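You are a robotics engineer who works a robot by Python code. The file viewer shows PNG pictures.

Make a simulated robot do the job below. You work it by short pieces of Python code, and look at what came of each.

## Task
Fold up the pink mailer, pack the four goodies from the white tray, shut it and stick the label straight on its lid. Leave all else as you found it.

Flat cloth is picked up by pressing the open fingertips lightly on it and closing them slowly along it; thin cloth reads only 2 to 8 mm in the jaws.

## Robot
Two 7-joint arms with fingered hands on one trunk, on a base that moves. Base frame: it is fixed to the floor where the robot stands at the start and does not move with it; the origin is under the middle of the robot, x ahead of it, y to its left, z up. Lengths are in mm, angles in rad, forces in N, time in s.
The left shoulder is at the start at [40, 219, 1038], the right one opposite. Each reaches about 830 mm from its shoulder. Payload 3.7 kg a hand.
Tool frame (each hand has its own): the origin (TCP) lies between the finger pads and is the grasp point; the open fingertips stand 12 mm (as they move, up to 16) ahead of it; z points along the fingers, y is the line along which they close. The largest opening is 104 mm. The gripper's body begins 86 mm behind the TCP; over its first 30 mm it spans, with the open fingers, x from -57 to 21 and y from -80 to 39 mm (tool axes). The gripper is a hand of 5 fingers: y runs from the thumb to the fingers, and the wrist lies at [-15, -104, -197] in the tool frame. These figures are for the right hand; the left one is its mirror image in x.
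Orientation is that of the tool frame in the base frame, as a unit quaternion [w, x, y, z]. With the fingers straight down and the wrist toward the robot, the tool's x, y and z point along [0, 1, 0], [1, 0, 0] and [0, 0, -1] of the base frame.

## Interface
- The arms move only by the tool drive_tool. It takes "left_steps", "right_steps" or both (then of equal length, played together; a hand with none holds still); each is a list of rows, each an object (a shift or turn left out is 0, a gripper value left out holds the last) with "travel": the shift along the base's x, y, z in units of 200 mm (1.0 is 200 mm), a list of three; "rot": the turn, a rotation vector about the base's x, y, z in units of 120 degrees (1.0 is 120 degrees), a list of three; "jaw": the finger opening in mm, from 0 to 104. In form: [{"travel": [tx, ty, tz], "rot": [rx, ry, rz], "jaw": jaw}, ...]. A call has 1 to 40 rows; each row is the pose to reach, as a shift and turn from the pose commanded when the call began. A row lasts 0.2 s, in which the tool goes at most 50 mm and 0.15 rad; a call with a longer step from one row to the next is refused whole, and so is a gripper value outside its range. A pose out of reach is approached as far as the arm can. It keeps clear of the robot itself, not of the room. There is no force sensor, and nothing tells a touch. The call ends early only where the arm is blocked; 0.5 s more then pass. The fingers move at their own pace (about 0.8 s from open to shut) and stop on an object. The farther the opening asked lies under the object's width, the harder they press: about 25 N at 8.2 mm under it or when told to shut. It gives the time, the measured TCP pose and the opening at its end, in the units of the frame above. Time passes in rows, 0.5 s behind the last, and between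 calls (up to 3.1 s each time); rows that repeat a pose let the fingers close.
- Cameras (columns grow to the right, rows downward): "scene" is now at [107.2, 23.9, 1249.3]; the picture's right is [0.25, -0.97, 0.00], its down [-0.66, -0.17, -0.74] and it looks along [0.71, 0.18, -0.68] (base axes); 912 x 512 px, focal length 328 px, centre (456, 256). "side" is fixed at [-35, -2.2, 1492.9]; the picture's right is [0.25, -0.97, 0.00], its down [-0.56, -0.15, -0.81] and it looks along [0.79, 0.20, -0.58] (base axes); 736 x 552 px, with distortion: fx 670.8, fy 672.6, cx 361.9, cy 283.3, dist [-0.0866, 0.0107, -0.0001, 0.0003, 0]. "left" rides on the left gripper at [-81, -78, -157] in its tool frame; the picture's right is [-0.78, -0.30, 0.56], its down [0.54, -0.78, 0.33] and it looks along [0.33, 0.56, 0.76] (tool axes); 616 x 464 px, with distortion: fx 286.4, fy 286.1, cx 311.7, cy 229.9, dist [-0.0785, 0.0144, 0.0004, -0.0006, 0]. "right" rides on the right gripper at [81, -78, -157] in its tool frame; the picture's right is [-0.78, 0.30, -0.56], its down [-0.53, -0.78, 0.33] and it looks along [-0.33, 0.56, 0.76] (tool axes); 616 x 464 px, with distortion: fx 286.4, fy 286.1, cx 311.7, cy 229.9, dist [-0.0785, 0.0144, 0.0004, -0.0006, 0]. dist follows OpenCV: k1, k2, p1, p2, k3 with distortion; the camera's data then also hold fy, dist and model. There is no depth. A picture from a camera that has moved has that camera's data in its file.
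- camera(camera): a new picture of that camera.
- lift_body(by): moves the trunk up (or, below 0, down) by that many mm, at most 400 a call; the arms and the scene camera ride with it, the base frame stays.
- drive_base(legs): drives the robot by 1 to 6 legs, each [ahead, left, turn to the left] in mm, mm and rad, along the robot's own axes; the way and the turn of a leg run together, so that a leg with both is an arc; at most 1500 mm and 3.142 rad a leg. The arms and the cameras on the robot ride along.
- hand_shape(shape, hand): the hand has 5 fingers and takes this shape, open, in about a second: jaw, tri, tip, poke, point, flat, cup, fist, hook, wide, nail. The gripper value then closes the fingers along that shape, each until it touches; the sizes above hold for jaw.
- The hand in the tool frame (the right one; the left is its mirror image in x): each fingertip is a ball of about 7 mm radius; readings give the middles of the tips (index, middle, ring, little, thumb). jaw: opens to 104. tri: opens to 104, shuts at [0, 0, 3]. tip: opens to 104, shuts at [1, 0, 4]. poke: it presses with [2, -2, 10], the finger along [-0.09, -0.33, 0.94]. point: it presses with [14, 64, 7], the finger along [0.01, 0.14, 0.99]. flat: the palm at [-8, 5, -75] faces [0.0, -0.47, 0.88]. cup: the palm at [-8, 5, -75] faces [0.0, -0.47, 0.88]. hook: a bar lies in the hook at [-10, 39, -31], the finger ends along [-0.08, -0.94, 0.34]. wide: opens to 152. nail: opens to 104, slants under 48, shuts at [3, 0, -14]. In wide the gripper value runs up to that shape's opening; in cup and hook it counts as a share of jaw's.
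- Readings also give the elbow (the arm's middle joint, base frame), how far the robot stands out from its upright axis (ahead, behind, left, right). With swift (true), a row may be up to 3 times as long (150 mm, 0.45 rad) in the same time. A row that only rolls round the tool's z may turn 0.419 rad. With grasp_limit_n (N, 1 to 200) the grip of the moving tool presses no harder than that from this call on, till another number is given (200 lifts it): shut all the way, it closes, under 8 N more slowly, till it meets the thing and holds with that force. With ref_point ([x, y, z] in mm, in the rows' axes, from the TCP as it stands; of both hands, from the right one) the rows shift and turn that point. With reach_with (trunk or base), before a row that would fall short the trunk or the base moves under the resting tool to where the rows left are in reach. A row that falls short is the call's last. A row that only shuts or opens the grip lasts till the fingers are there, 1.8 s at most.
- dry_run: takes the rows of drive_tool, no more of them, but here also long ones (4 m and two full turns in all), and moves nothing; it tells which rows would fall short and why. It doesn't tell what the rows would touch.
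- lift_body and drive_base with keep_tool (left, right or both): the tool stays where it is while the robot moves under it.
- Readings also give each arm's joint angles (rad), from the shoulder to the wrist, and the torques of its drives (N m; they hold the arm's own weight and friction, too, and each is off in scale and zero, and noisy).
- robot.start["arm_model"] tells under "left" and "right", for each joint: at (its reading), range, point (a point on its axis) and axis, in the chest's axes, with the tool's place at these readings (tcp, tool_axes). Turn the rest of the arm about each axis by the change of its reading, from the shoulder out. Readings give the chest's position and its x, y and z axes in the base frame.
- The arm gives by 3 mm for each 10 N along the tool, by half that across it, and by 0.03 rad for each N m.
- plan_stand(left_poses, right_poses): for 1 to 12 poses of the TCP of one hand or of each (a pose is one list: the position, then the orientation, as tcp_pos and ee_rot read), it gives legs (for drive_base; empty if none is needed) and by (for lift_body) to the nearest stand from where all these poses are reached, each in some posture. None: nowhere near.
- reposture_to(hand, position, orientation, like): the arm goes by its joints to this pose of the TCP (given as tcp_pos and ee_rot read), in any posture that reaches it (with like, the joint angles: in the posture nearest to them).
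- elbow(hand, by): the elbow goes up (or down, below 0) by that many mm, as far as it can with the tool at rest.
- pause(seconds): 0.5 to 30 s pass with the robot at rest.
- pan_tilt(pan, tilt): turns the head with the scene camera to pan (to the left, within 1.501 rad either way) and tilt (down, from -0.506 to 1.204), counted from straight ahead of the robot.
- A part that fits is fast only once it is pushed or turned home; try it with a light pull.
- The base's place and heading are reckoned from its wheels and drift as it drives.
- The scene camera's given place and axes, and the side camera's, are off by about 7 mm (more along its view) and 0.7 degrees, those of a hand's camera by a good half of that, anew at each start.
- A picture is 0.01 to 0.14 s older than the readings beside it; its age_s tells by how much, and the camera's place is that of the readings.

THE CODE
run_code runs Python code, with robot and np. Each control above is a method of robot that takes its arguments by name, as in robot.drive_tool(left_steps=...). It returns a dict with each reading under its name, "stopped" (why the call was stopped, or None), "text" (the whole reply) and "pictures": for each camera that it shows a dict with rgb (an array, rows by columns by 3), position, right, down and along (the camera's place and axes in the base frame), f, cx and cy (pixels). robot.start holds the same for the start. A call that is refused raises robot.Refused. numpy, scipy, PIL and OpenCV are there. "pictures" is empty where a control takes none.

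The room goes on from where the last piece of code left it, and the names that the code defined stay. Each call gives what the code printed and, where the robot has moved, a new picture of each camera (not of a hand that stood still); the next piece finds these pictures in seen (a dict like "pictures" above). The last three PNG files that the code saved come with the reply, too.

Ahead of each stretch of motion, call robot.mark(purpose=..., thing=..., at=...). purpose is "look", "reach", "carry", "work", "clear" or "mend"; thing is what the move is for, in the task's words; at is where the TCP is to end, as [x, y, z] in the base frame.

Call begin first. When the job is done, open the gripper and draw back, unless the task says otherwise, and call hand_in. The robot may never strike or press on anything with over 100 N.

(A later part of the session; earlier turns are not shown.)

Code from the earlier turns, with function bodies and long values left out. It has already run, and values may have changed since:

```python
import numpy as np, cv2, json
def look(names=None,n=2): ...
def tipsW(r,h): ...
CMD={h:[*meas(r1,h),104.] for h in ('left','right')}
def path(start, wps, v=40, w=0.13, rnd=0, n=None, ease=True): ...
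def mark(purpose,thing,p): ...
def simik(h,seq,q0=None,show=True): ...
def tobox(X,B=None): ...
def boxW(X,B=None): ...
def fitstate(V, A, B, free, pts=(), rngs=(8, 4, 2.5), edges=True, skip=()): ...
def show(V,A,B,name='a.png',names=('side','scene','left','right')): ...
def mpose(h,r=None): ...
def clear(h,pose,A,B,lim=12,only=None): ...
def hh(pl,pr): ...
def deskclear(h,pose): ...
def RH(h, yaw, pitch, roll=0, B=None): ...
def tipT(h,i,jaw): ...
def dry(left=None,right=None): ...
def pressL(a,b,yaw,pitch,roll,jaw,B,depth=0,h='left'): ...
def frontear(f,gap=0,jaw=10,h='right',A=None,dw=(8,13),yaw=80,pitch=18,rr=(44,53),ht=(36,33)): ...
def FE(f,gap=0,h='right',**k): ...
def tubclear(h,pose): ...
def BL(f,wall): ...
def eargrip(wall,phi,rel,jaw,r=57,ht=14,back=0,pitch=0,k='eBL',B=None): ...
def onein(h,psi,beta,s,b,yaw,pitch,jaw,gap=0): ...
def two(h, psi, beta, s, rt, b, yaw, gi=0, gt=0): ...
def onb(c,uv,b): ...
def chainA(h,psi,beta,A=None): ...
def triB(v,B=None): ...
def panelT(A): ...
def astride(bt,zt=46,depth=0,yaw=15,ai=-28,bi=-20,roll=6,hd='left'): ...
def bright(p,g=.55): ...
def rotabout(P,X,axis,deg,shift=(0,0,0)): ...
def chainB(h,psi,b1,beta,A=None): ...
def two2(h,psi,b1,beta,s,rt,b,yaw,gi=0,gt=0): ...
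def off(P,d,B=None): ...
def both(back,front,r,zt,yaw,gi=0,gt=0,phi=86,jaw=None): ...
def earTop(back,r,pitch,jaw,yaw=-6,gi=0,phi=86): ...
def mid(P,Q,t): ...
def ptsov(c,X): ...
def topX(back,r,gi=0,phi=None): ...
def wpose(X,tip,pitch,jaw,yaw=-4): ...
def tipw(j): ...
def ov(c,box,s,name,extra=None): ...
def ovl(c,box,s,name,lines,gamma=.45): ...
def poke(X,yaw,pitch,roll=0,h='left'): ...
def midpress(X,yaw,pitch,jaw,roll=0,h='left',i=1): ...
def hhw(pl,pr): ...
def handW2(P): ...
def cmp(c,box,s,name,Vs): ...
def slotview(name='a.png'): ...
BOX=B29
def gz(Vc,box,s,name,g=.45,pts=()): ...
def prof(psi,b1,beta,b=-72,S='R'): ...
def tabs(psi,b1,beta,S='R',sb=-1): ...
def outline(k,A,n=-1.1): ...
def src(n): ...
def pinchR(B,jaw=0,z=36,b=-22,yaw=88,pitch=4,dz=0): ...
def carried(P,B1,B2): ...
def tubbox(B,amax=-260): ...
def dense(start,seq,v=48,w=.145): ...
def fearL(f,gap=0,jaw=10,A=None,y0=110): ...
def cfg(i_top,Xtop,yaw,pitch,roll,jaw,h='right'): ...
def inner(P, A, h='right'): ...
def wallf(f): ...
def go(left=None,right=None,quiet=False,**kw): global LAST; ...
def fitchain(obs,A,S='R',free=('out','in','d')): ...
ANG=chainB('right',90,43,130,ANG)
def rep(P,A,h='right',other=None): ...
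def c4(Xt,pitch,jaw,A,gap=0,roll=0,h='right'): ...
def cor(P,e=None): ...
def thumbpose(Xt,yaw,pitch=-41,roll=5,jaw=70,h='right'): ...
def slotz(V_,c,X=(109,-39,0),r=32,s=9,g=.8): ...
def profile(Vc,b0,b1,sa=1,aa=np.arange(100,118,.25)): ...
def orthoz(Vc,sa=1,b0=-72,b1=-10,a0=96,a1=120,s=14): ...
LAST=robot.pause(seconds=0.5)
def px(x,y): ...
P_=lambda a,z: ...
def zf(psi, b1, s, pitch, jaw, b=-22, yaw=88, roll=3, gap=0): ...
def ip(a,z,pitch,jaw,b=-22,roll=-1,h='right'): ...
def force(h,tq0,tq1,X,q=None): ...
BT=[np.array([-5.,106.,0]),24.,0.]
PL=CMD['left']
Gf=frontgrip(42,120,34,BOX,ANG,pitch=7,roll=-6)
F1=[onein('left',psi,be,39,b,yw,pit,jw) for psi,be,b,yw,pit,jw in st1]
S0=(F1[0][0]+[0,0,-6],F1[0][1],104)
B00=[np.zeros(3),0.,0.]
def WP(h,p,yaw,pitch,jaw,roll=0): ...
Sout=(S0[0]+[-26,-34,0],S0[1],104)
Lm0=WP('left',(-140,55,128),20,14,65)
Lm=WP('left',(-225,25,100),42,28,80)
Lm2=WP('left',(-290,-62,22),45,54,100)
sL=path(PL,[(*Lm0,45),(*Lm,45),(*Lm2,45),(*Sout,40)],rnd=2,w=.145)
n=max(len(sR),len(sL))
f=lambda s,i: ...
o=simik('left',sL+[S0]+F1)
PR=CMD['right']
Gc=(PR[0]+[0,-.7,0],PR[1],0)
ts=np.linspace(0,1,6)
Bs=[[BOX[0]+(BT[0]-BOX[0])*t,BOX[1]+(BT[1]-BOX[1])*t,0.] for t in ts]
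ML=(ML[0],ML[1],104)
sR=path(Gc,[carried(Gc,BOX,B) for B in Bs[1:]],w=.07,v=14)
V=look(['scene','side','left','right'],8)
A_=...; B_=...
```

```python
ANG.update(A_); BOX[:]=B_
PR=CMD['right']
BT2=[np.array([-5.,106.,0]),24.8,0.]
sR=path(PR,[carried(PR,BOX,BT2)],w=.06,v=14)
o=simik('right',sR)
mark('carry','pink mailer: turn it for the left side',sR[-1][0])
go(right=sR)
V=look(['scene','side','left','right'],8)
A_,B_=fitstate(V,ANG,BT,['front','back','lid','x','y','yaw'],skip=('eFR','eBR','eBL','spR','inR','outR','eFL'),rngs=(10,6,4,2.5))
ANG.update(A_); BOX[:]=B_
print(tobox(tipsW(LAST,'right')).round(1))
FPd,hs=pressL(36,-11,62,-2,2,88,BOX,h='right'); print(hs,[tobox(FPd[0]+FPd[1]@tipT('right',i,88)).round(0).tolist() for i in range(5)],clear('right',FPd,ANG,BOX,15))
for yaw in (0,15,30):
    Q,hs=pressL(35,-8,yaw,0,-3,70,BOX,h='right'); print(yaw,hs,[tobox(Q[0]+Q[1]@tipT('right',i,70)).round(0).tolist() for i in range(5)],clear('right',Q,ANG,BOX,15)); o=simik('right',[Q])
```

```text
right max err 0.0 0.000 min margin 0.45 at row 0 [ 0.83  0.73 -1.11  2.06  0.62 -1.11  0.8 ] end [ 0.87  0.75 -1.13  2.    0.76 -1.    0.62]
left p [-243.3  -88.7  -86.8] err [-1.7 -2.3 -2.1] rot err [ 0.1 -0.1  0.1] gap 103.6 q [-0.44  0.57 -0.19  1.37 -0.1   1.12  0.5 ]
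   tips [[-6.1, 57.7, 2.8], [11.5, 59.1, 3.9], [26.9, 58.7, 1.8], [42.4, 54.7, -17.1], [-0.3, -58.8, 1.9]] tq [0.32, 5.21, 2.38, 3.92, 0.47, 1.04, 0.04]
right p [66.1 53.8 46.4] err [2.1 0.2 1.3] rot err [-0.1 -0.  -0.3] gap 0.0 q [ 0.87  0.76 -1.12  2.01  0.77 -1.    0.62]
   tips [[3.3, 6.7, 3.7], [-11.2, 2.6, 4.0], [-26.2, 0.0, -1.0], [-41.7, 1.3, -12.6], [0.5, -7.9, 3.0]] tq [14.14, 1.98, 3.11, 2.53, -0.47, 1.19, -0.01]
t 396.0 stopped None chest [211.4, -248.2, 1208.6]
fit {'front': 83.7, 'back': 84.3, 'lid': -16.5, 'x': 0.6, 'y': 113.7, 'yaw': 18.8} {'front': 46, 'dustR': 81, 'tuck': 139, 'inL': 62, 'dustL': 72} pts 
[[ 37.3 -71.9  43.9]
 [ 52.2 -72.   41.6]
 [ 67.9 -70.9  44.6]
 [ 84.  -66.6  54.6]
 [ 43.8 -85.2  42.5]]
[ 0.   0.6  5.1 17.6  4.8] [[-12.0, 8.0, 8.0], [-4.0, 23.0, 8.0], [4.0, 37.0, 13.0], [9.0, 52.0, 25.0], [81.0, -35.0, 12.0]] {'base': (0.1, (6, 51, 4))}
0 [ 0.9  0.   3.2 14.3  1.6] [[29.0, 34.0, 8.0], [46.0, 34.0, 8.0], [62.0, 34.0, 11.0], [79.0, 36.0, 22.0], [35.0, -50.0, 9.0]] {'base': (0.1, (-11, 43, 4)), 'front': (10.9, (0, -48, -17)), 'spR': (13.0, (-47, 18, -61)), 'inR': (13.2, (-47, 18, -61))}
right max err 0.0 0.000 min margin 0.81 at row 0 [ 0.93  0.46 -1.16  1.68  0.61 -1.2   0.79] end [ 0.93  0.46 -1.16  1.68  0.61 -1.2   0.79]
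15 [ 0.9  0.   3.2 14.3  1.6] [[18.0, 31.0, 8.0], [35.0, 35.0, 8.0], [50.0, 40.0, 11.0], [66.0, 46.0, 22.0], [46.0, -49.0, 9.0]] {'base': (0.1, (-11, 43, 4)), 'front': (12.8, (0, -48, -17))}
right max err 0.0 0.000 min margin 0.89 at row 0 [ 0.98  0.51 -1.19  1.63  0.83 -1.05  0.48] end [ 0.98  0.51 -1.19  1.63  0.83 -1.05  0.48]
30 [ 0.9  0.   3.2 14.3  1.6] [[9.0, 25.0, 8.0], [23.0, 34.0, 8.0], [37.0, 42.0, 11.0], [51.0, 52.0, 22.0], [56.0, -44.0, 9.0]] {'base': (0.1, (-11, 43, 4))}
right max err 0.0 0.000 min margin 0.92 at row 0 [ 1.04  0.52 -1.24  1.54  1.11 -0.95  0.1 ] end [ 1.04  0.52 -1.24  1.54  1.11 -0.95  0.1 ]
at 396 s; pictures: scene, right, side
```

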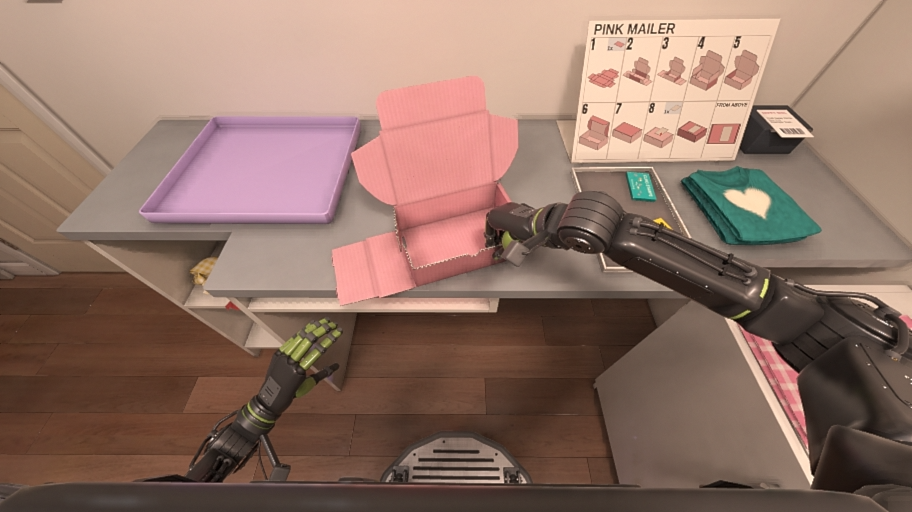

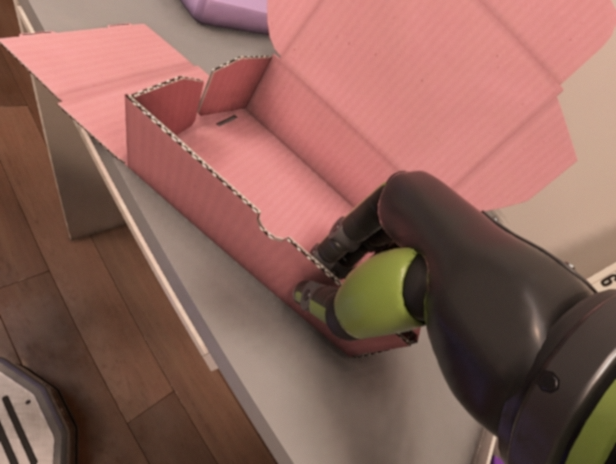

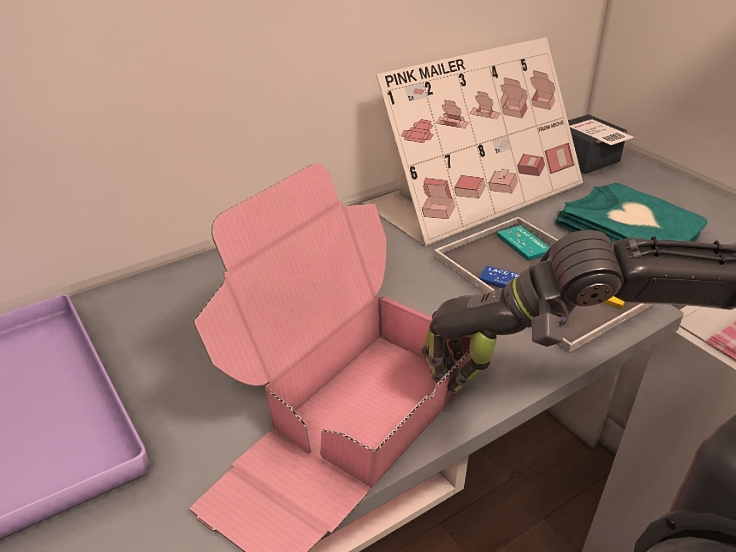

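```python
PR=CMD['right']
Q=(PR[0]+[32,-19,0],PR[1],0)
sR=path(PR,[Q],v=14)
mark('carry','pink mailer: turn it for the left side',Q[0])
go(right=sR)
V=look(['scene','side','left','right'],8)
A_,B_=fitstate(V,ANG,[BOX[0]+[30,-19,0],BOX[1]+1,0.],['front','back','lid','x','y','yaw'],skip=('eFR','eBR','eBL','spR','inR','outR','eFL'),rngs=(10,6,4,2.5))
ANG.update(A_); BOX[:]=B_
print(boxW((-230,-52,0)),boxW((-109,-45,0)))
show(V,ANG,BOX,'a.png')
```

```text
left p [-243.1  -88.8  -86.7] err [-1.6 -2.4 -2. ] rot err [ 0.1 -0.1  0.1] gap 103.6 q [-0.43  0.57 -0.19  1.36 -0.1   1.12  0.5 ]
   tips [[-6.1, 57.7, 2.8], [11.5, 59.1, 3.9], [26.9, 58.7, 1.8], [42.4, 54.7, -17.1], [-0.3, -58.8, 1.9]] tq [-0.35, 5.36, 2.58, 4.22, 0.42, 0.97, 0.04]
right p [97.6 35.  46.9] err [1.7 0.4 1.8] rot err [-0.1  0.2 -0.2] gap 0.0 q [ 0.84  0.89 -1.11  2.09  0.79 -0.95  0.61]
   tips [[2.9, 4.4, 4.1], [-9.8, 3.8, 3.9], [-26.7, 1.1, 0.4], [-41.7, 1.3, -12.6], [0.9, -7.4, 1.4]] tq [12.51, 4.1, 3.52, 2.44, -0.34, 1.04, -0.03]
t 397.2 stopped None chest [211.3, -248.9, 1209.2]
fit {'front': 84.3, 'back': 84.7, 'lid': -16.9, 'x': 28.5, 'y': 89.8, 'yaw': 22.5} {'front': 64, 'dustR': 76, 'tuck': 138, 'inL': 45, 'dustL': 75} pts 
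[-164.02759337  -46.37108243    0.        ] [-54.9344276    6.43688271   0.        ]
at 397 s; pictures: scene, right, side, a.png
```

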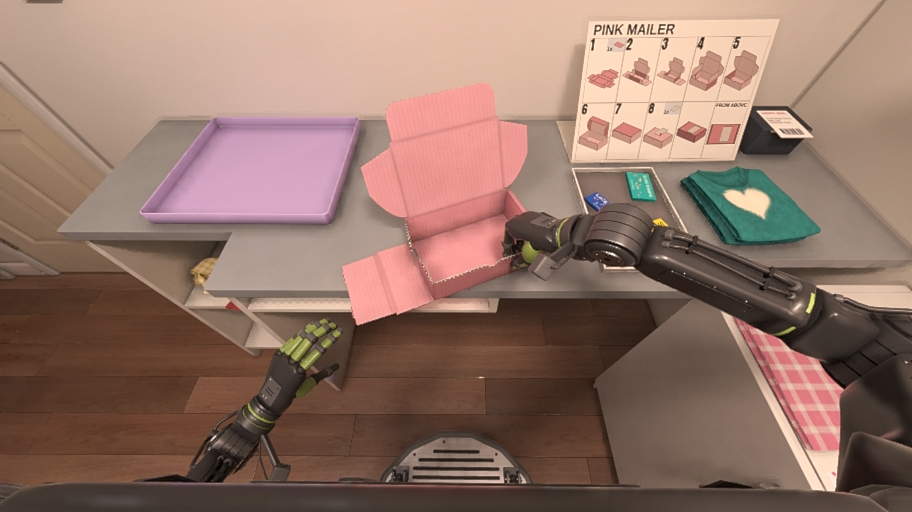

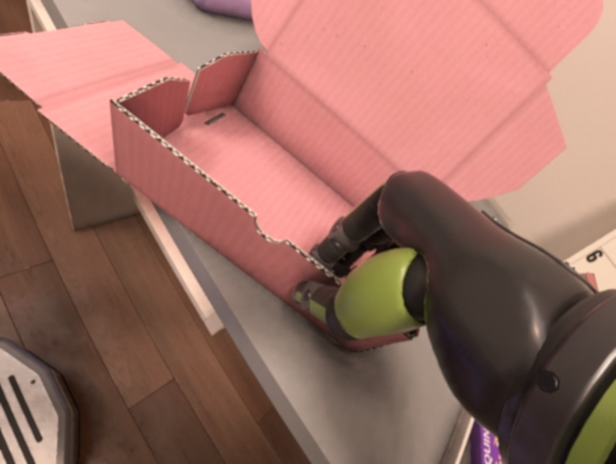

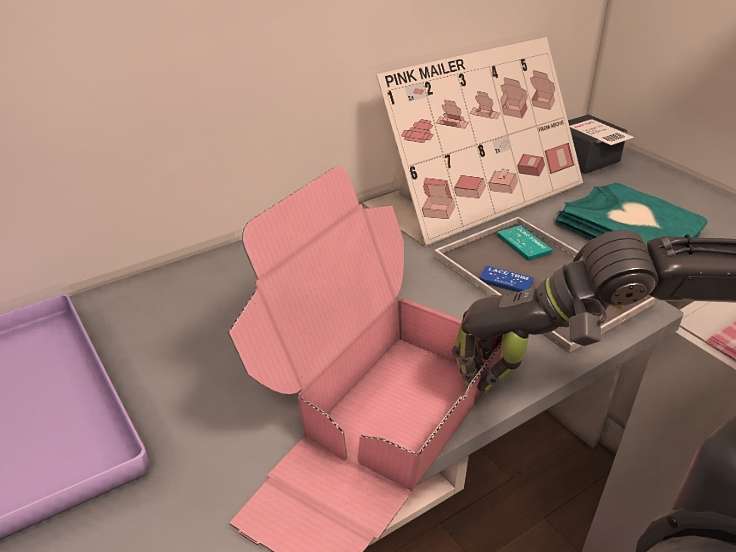

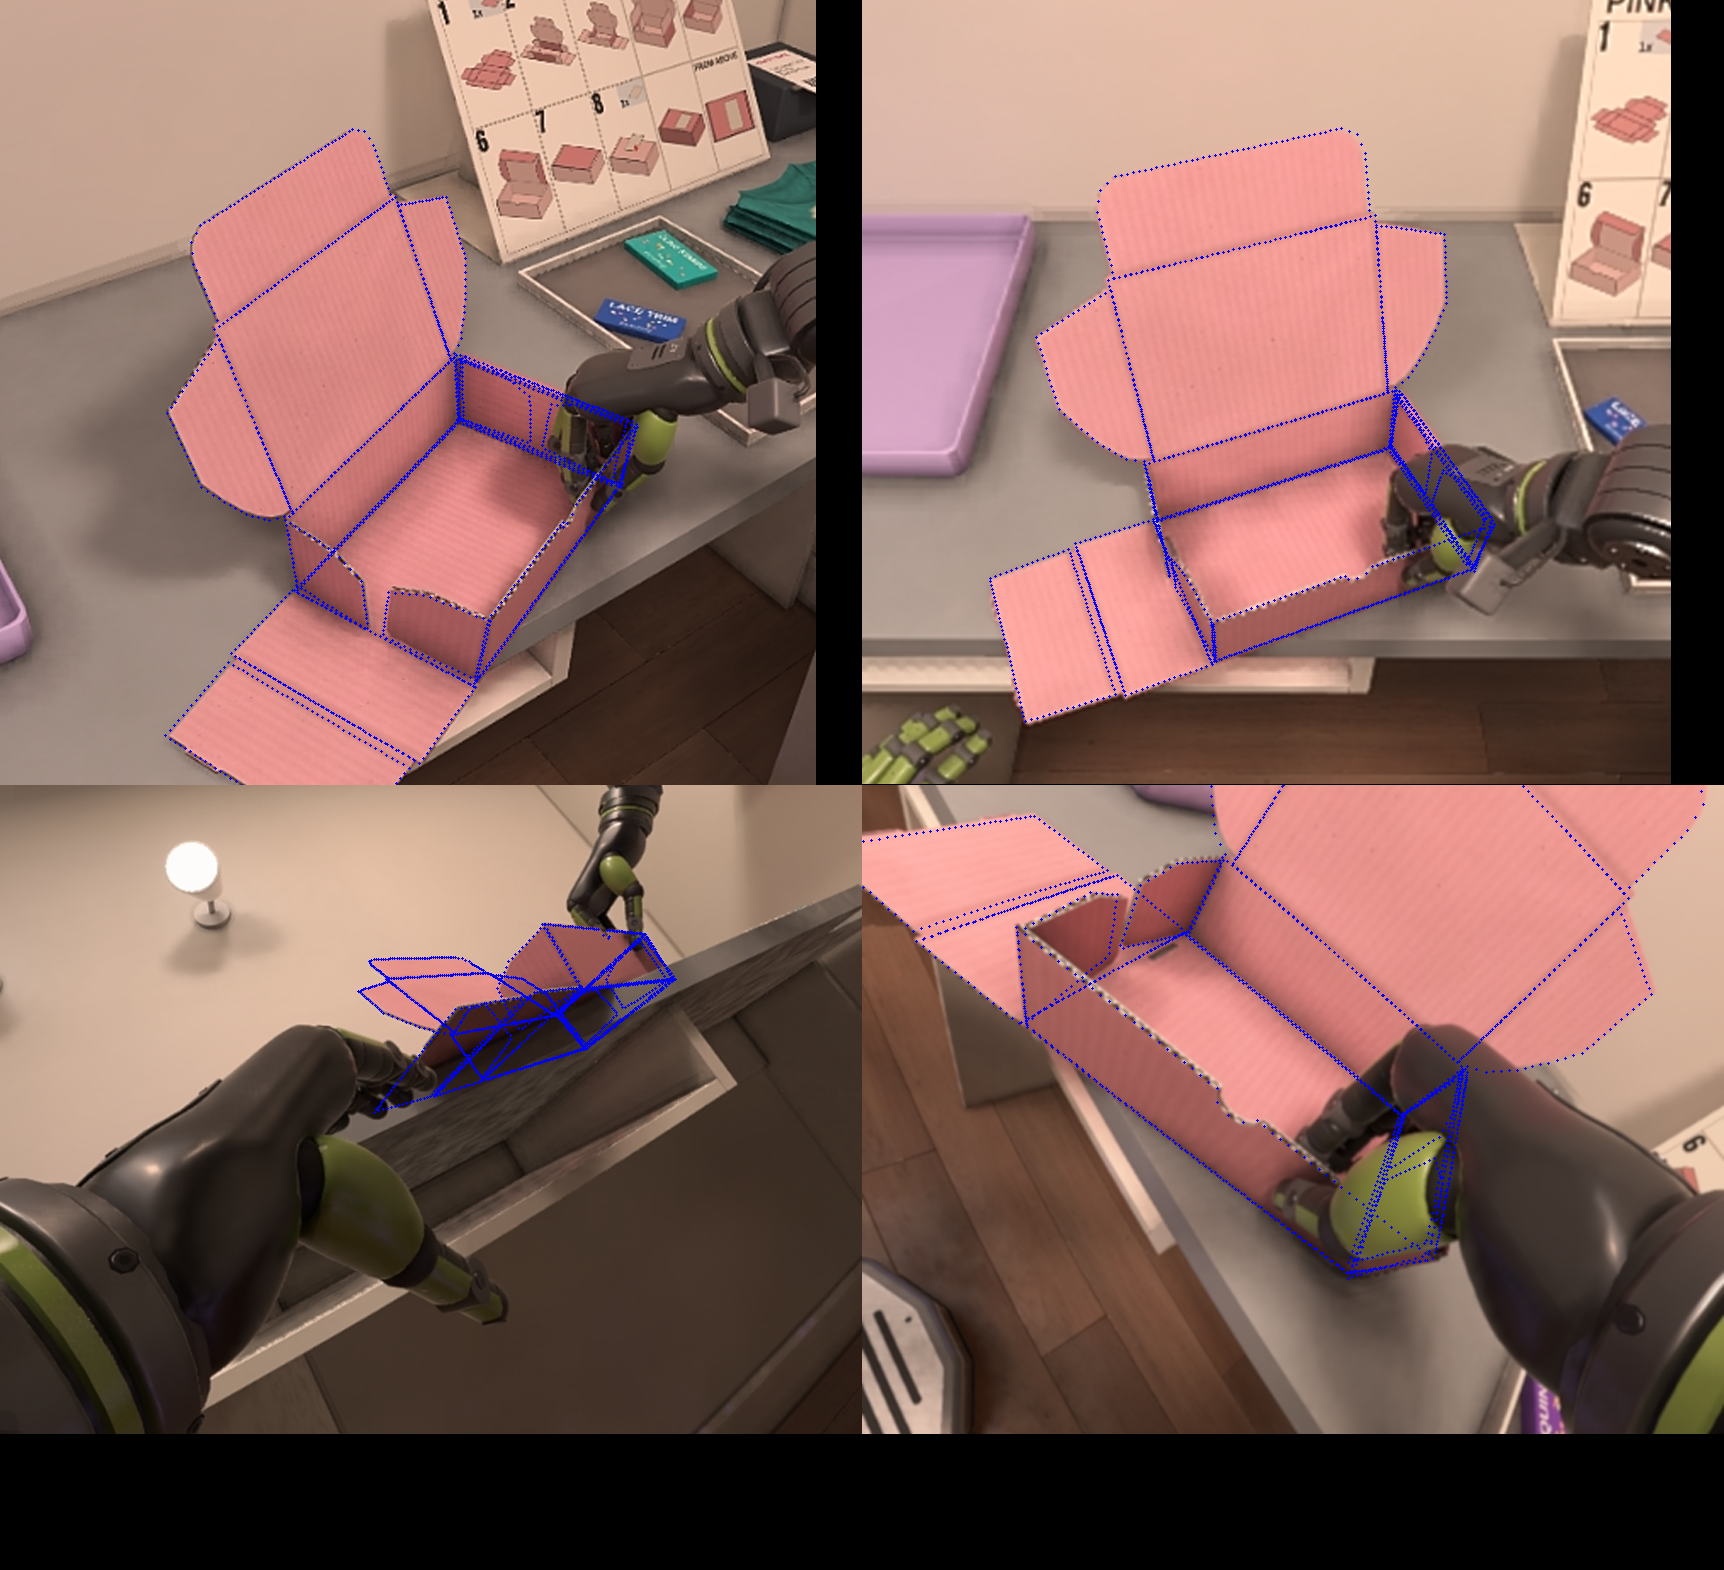

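```python
PR=CMD['right']; PL=CMD['left']
FPr,hs=pressL(24,-8,24,0,-3,72,BOX,h='right')
Ro=(PR[0],PR[1],24); U1=off((PR[0],PR[1],30),(0,-2,40)); U2=off((FPr[0],FPr[1],56),(4,-18,82)); U3=off(FPr,(0,0,35))
FPd=off(FPr,(0,0,-13))
sR=[Ro]+path(Ro,[(*U1,25),(*U2,35),(*U3,35),(*FPr,16),(*FPd,7)],rnd=1)
print(len(sR),[clear('right',p,ANG,BOX,5) for p in sR])
st1=[(0,0,-48,62,68,104),(7,5,-48,63,68,104),(15,9,-47,64,68,100),(26,12,-45,66,68,92),(38,14,-41,69,68,82),(50,16,-36,72,68,70),(62,18,-31,75,68,62),(75,19,-27,78,68,60),(84,23,-23,82,68,58)]
F1=[onein('left',psi,be,39,b,yw,pit,jw) for psi,be,b,yw,pit,jw in st1]
for (psi,be,*_),P in zip(st1,F1):
    A=chainB('left',psi,be/2,be,ANG); print(psi,be,[tobox(P[0]+P[1]@tipT('left',i,P[2])).round(0).tolist() for i in (0,3,4)],clear('left',P,A,BOX,9),deskclear('left',P)[0],round(hh(P,FPd)))
st2=[(90,31,40,50,-20,84),(91,45,41,50,-15,86),(91,60,43,50,-10,87),(91,76,45,50,-5,88),(91,92,46,49,-2,88),(90,108,48,47,0,88),(90,122,49,44,0,88),(90,136,50,40,0,88),(90,150,50,34,0,88),(90,162,47,28,0,88)]
F2=[]
for psi,be,s,rt,b,yw in st2:
    P,x,A=two2('left',psi,be/2,be,s,rt,b,yw,gt=1); F2.append(P)
    print(psi,be,x.round(0),[tobox(P[0]+P[1]@tipT('left',i,P[2])).round(0).tolist() for i in (0,3,4)],clear('left',P,A,BOX,6),round(hh(P,FPd)))
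o=simik('left',F1+F2)
```

```text
12 [{}, {}, {}, {}, {}, {}, {}, {}, {'base': (3.8, (-11, 43, 4))}, {'base': (-2.9, (-11, 43, 4))}, {'base': (-8.3, (0, -43, 3))}, {'base': (-8.2, (-11, 47, 0))}]
0 0 [[-231.0, -48.0, -25.0], [-267.0, -12.0, -18.0], [-274.0, -64.0, -135.0]] {'inL': (0.0, (11, 64, -25))} 18.0 231
7 5 [[-233.0, -48.0, -0.0], [-268.0, -11.0, 8.0], [-276.0, -63.0, -109.0]] {'inL': (-0.3, (11, 64, -19))} 18.6 231
15 9 [[-230.0, -47.0, 24.0], [-264.0, -9.0, 32.0], [-272.0, -61.0, -82.0]] {'inL': (-0.5, (11, 64, -13))} 28.4 226
26 12 [[-220.0, -45.0, 51.0], [-253.0, -6.0, 58.0], [-259.0, -56.0, -47.0]] {'inL': (-0.7, (11, 62, -12))} 49.3 215
38 14 [[-204.0, -41.0, 74.0], [-235.0, -1.0, 82.0], [-241.0, -49.0, -15.0]] {'inL': (-0.8, (-6, 47, 4))} 39.8 201
50 16 [[-187.0, -36.0, 91.0], [-215.0, 6.0, 99.0], [-219.0, -40.0, 13.0]] {'inL': (-0.9, (-6, 43, 4))} 27.5 179
62 18 [[-164.0, -31.0, 104.0], [-191.0, 13.0, 112.0], [-194.0, -33.0, 34.0]] {'inL': (-1.0, (-6, 39, 4))} 30.9 158
75 19 [[-138.0, -27.0, 113.0], [-162.0, 18.0, 120.0], [-167.0, -27.0, 44.0]] {'inL': (-1.1, (-6, 37, 4))} 36.7 136
84 23 [[-117.0, -23.0, 114.0], [-137.0, 23.0, 122.0], [-145.0, -21.0, 48.0]] {'inL': (-1.3, (-6, 35, 4))} 39.1 115
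90 31 [70. 55.] [[-100.0, -20.0, 114.0], [-119.0, 27.0, 121.0], [-125.0, -17.0, 49.0]] {'eFL': (-4.1, (0, -35, 3)), 'outL': (1.4, (0, -35, 3)), 'inL': (0.4, (-6, 35, 4))} 97
91 45 [59. 56.] [[-87.0, -15.0, 109.0], [-103.0, 33.0, 119.0], [-124.0, -12.0, 49.0]] {'eFL': (-5.8, (0, -35, 3)), 'outL': (1.3, (0, -35, 3)), 'inL': (0.3, (-6, 35, 4))} 83
91 60 [48. 57.] [[-76.0, -10.0, 102.0], [-89.0, 38.0, 114.0], [-124.0, -7.0, 49.0]] {'eFL': (-4.7, (0, -35, 3)), 'outL': (0.9, (0, -35, 3)), 'inL': (0.1, (-6, 35, 4))} 71
91 76 [37. 57.] [[-67.0, -5.0, 91.0], [-77.0, 44.0, 105.0], [-124.0, -1.0, 49.0]] {'eFL': (0.3, (0, -35, 3)), 'eBL': (2.0, (0, -35, 3)), 'outL': (0.9, (0, -35, 3)), 'inL': (0.1, (-6, 35, 4))} 59
91 92 [26. 55.] [[-62.0, -2.0, 78.0], [-69.0, 47.0, 93.0], [-124.0, 2.0, 48.0]] {'eFL': (3.1, (0, -35, 3)), 'eBL': (-0.7, (0, -35, 3)), 'outL': (1.7, (0, -35, 3)), 'inL': (0.5, (11, 35, 4))} 47
90 108 [16. 53.] [[-61.0, 0.0, 64.0], [-65.0, 49.0, 80.0], [-125.0, 4.0, 46.0]] {'eFL': (4.8, (0, -33, 3)), 'eBL': (-2.8, (0, -33, 3)), 'outL': (0.9, (0, -33, 3)), 'inL': (-0.1, (11, 33, 4))} 40
90 122 [ 8. 49.] [[-63.0, 0.0, 51.0], [-65.0, 49.0, 67.0], [-125.0, 4.0, 43.0]] {'eFL': (4.6, (0, -31, 3)), 'eBL': (-3.1, (0, -31, 3)), 'outL': (0.9, (0, -31, 3)), 'inL': (-0.3, (11, 31, 4))} 36
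90 136 [ 0. 43.] [[-68.0, -0.0, 39.0], [-68.0, 49.0, 55.0], [-125.0, 4.0, 39.0]] {'eFL': (4.6, (0, -29, 3)), 'eBL': (-3.3, (0, -29, 3)), 'outL': (1.7, (0, -29, 3)), 'inL': (0.1, (11, 29, 4))} 32
90 150 [-4. 35.] [[-76.0, -0.0, 29.0], [-75.0, 49.0, 44.0], [-125.0, 4.0, 33.0]] {'eFL': (4.3, (0, -25, 3)), 'eBL': (-3.9, (0, -25, 3)), 'outL': (1.9, (0, -25, 3)), 'inL': (0.2, (11, 25, 4))} 32
90 162 [-2. 25.] [[-86.0, 0.0, 25.0], [-85.0, 49.0, 41.0], [-125.0, 5.0, 27.0]] {'eFL': (3.9, (0, -19, 3)), 'eBL': (-5.2, (0, -19, 3)), 'outL': (0.9, (0, -19, 3)), 'inL': (-0.6, (11, 19, 4))} 41
left max err 43.5 0.085 min margin 0.02 at row 16 [ 2.    0.35 -2.55  1.78 -0.25  0.09  2.12] end [ 1.99  0.34 -2.55  1.77 -0.39  0.09  2.26]
at 397 s; pictures: none, as the robot has not moved
```

```python
S0=(F1[0][0]+[0,0,-6],F1[0][1],104)
sL=path(PL,[(S0[0]+[-12,-16,-2],S0[1],104,25),(*S0,14)],rnd=1)
print([clear('left',p,ANG,BOX,9) for p in sL],[deskclear('left',p)[0] for p in sL])
q1=path(S0,F1[1:],v=26,w=.12); q2=path(F1[-1],F2,v=20,w=.13); print(len(q1),len(q2))
dry(left=sL+q1+q2)
```

```text
[{}, {}, {}, {'inL': (8.0, (11, 64, -19))}, {'inL': (5.7, (11, 64, -25))}] [42.4, 36.8, 31.4, 22.8, 18.0]
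11 13
29 rows: every row is in reach
at 397 s; pictures: scene, side
```

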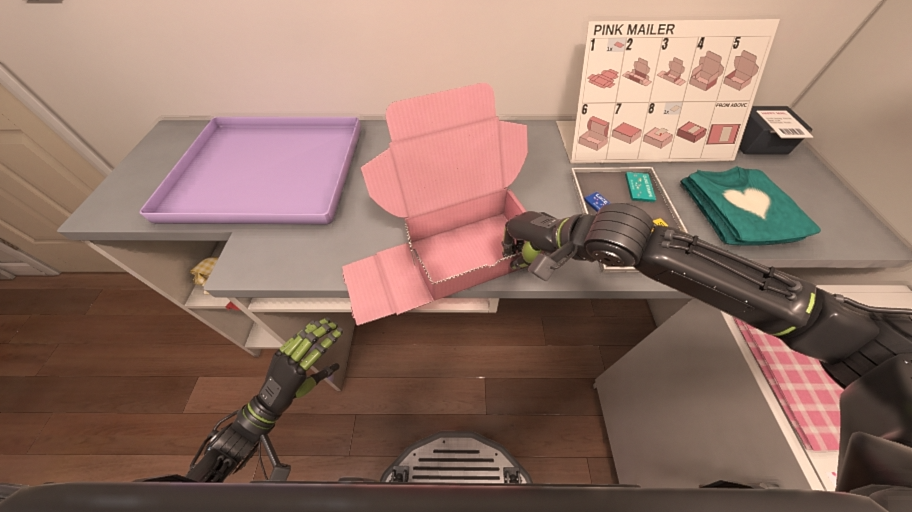

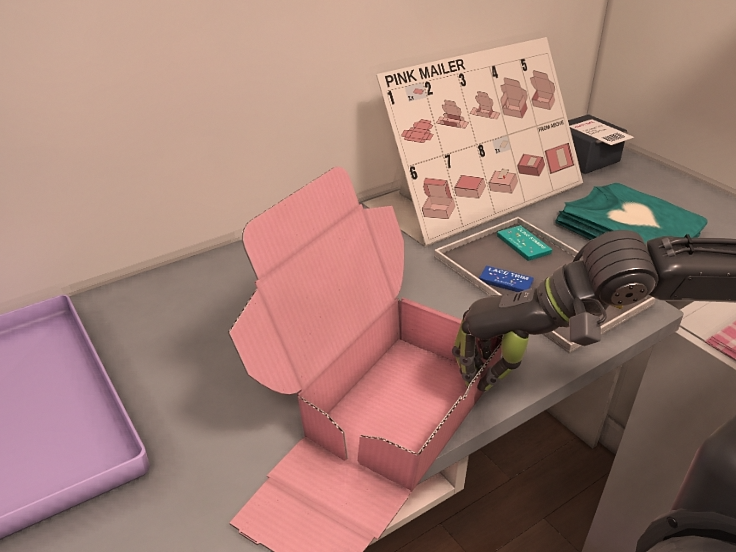

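```python
mark('reach','pink mailer: pin its floor and reach under the left flap',FPd[0])
go(right=[Ro],grasp_limit_n=200,quiet=True)
sLp=[PL]*(len(sR)-1-len(sL))+sL
go(left=sLp,right=sR[1:])
V=look(['scene','side','left','right'],6)
A_,B_=fitstate(V,ANG,BOX,['front','back','lid','x','y','yaw'],skip=('eFR','eBR','eBL','spR','inR','outR','eFL'),rngs=(10,6,4,2.5))
print(tobox(tipsW(LAST,'right'),B_).round(1))
ML=mpose('left'); print(clear('left',(ML[0],ML[1],104),A_,B_,15))
show(V,A_,B_,'a.png')
```

```text
left p [-188.6  -60.4  -85.9] err [-1.  -1.  -1.2] rot err [-0.  -0.1  0.2] gap 103.6 q [-0.35  0.5  -0.26  1.4  -0.14  1.    0.49]
   tips [[-6.1, 57.7, 2.8], [11.5, 59.1, 3.9], [26.9, 58.7, 1.8], [42.4, 54.7, -17.1], [-0.3, -58.8, 1.9]] tq [1.18, 3.89, 1.93, 5.04, 0.44, 1.02, 0.03]
right p [55.3 93.8 10.9] err [ 1.6  2.2 11.7] rot err [1.  0.5 0.2] gap 70.5 q [ 0.97  0.61 -1.19  1.68  1.02 -0.96  0.18]
   tips [[5.5, 42.9, 4.0], [-10.4, 41.0, 4.4], [-27.5, 43.3, 0.4], [-42.0, 44.4, -13.0], [0.6, -43.4, 2.9]] tq [7.75, 2.13, -0.34, 0.47, 0.15, -0.2, -0.02]
t 401.9 stopped None chest [210.3, -251.2, 1209.7]
fit {'front': 83.4, 'back': 85.5, 'lid': -17.7, 'x': 28.8, 'y': 90.1, 'yaw': 22.8} {'front': 71, 'dustR': 54, 'tuck': 131, 'inL': 37, 'dustL': 78} pts 
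[[  3.3  30.1   7.9]
 [ 18.5  34.8   6.8]
 [ 33.4  43.9  10. ]
 [ 46.9  50.8  22.8]
 [ 42.7 -46.8   7.3]]
{'inL': (7.5, (11, 64, -25))}
at 402 s; pictures: scene, right, left, side, a.png
```

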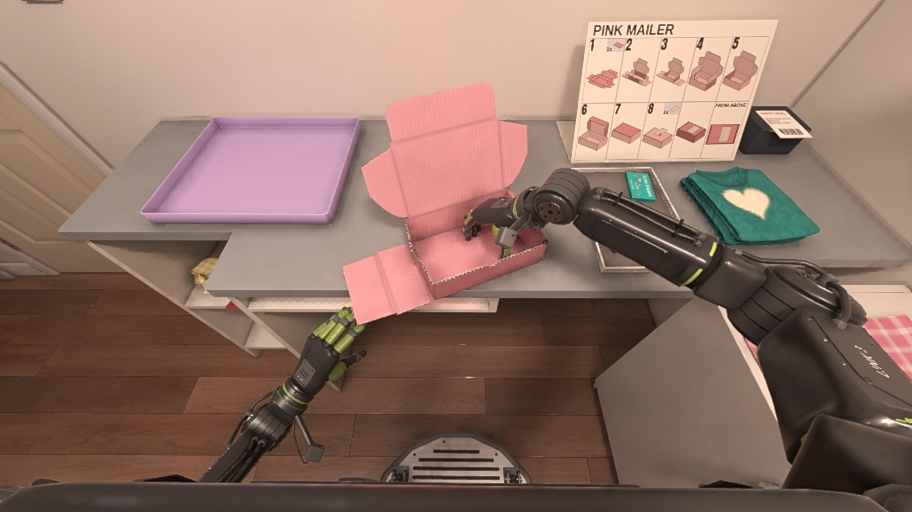

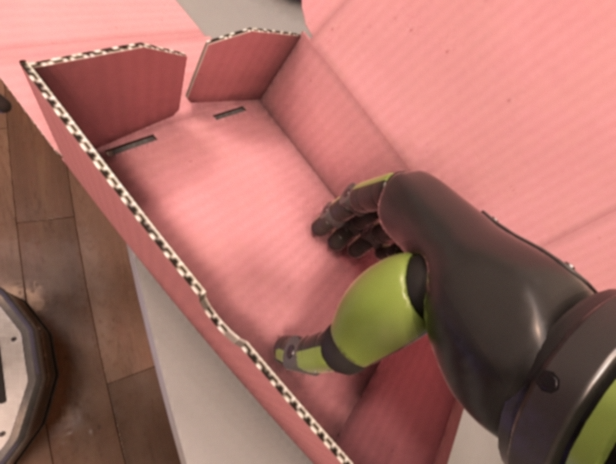

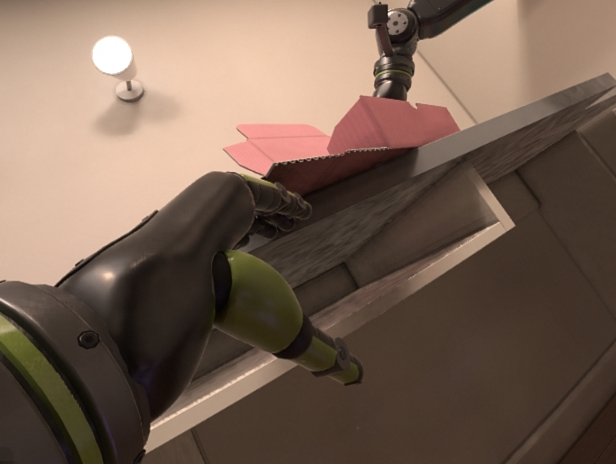

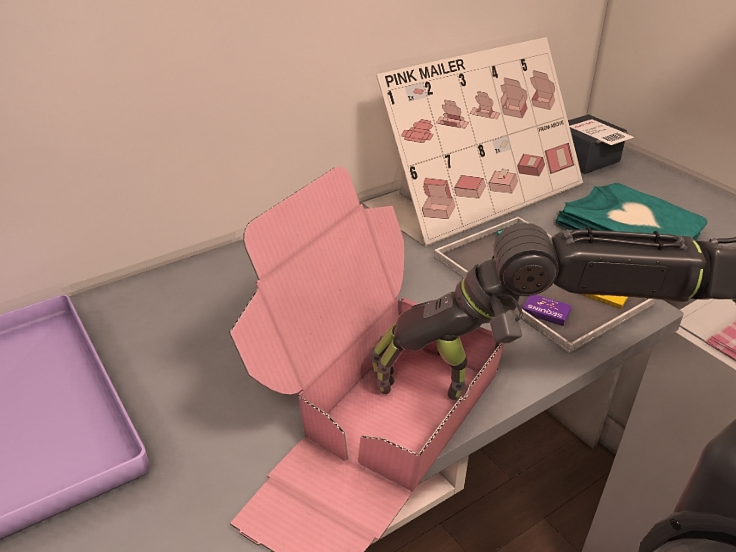

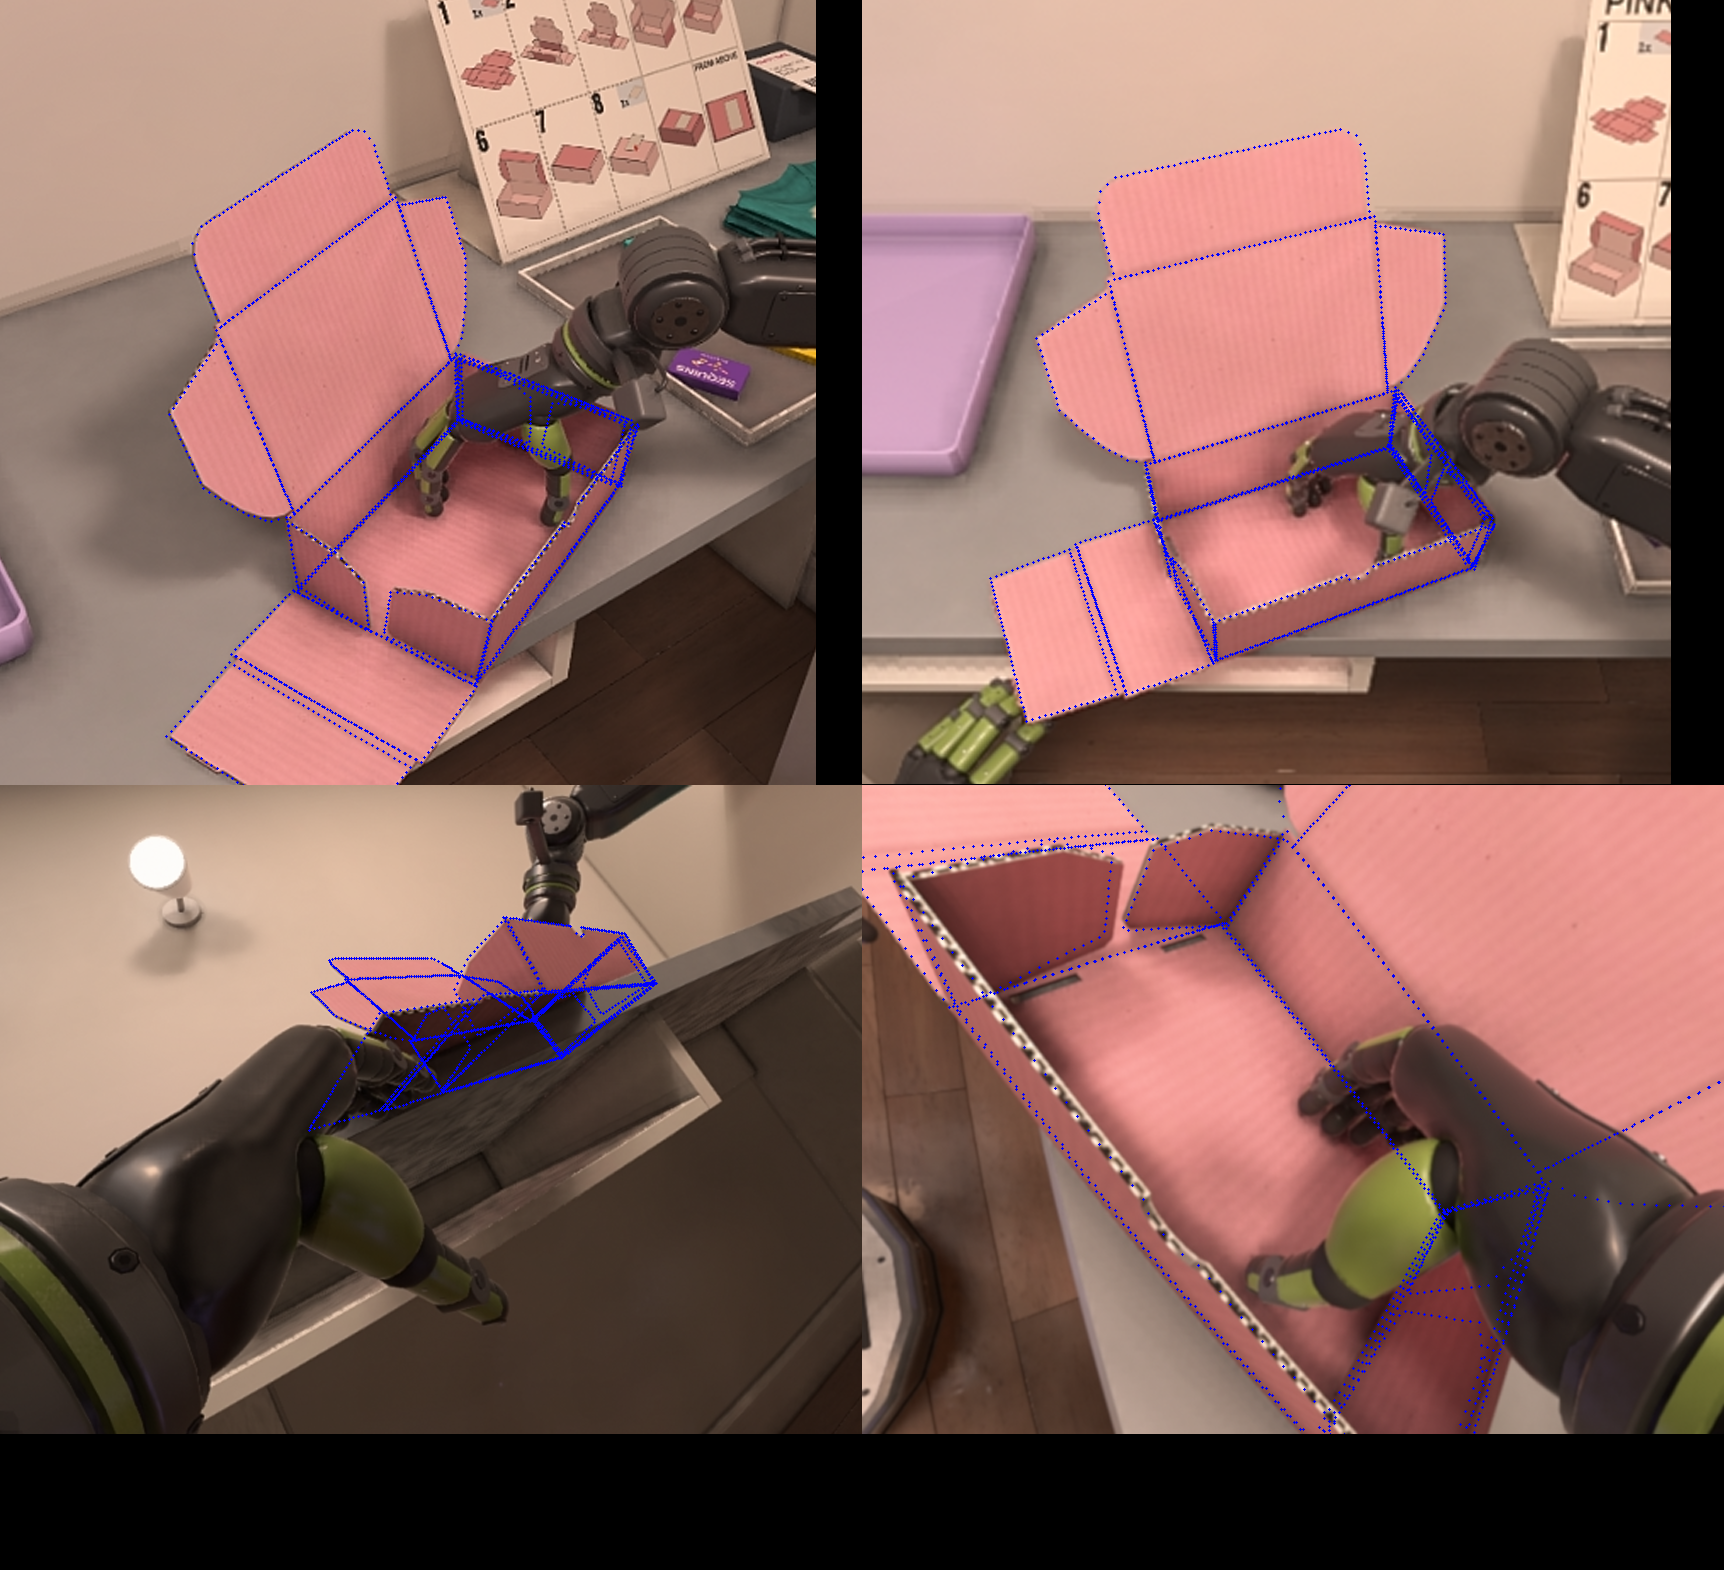

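```python
ANG.update(back=A_['back'],lid=A_['lid'],front=A_['front']); BOX[:]=B_
eL=np.array([1.,1.,1.])
q1=path(CMD['left'],[cor(P,eL) for P in F1[1:]],v=24,w=.12)
mark('work','left side wall of the pink mailer',q1[-1][0])
go(left=q1)
V=look(['scene','side','left','right'],6)
A_,B_=fitstate(V,chainB('left',84,11,23,ANG),BOX,['front','back','lid','x','y','yaw'],skip=('eFR','eBR','eBL','spR','inR','outR','eFL','inL','outL','spL'),rngs=(10,6,4,2.5))
print(tobox(tipsW(LAST,'left'),B_).round(1))
show(V,A_,B_,'a.png')
```

```text
left p [-89.6  20.3  82. ] err [-2.4 -0.9 -1.5] rot err [ 0.  -0.3 -0.4] gap 58.3 q [ 0.11  0.75 -0.58  1.78 -0.2   0.61  0.91]
   tips [[-5.9, 38.3, 3.6], [10.5, 36.3, 3.4], [26.7, 36.2, -0.5], [42.8, 39.1, -12.1], [-0.2, -37.0, 2.7]] tq [6.24, 4.53, 4.34, 5.43, 0.44, 0.63, -0.02]
right p [53.1 95.4 10.9] err [-0.7  3.9 11.7] rot err [0.7 0.3 0. ] gap 68.8 q [ 0.97  0.61 -1.19  1.68  1.03 -0.97  0.18]
   tips [[5.8, 41.3, 3.8], [-10.8, 42.5, 3.6], [-27.5, 43.3, 0.4], [-42.0, 44.4, -13.0], [0.1, -42.9, 3.1]] tq [6.91, 3.76, -0.39, 0.53, -0.22, -0.49, -0.01]
t 404.6 stopped None chest [211.0, -248.7, 1208.7]
fit {'front': 91.4, 'back': 90.4, 'lid': -22.6, 'x': 26.5, 'y': 95.3, 'yaw': 22.6} {'front': 30, 'dustR': 56, 'tuck': 88, 'dustL': 54} pts 
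[[-117.9  -28.2  116.3]
 [-120.9  -12.   114.4]
 [-126.7    3.6  115.8]
 [-138.4   18.3  122.7]
 [-147.1  -26.4   46.6]]
at 405 s; pictures: scene, left, side, a.png
```

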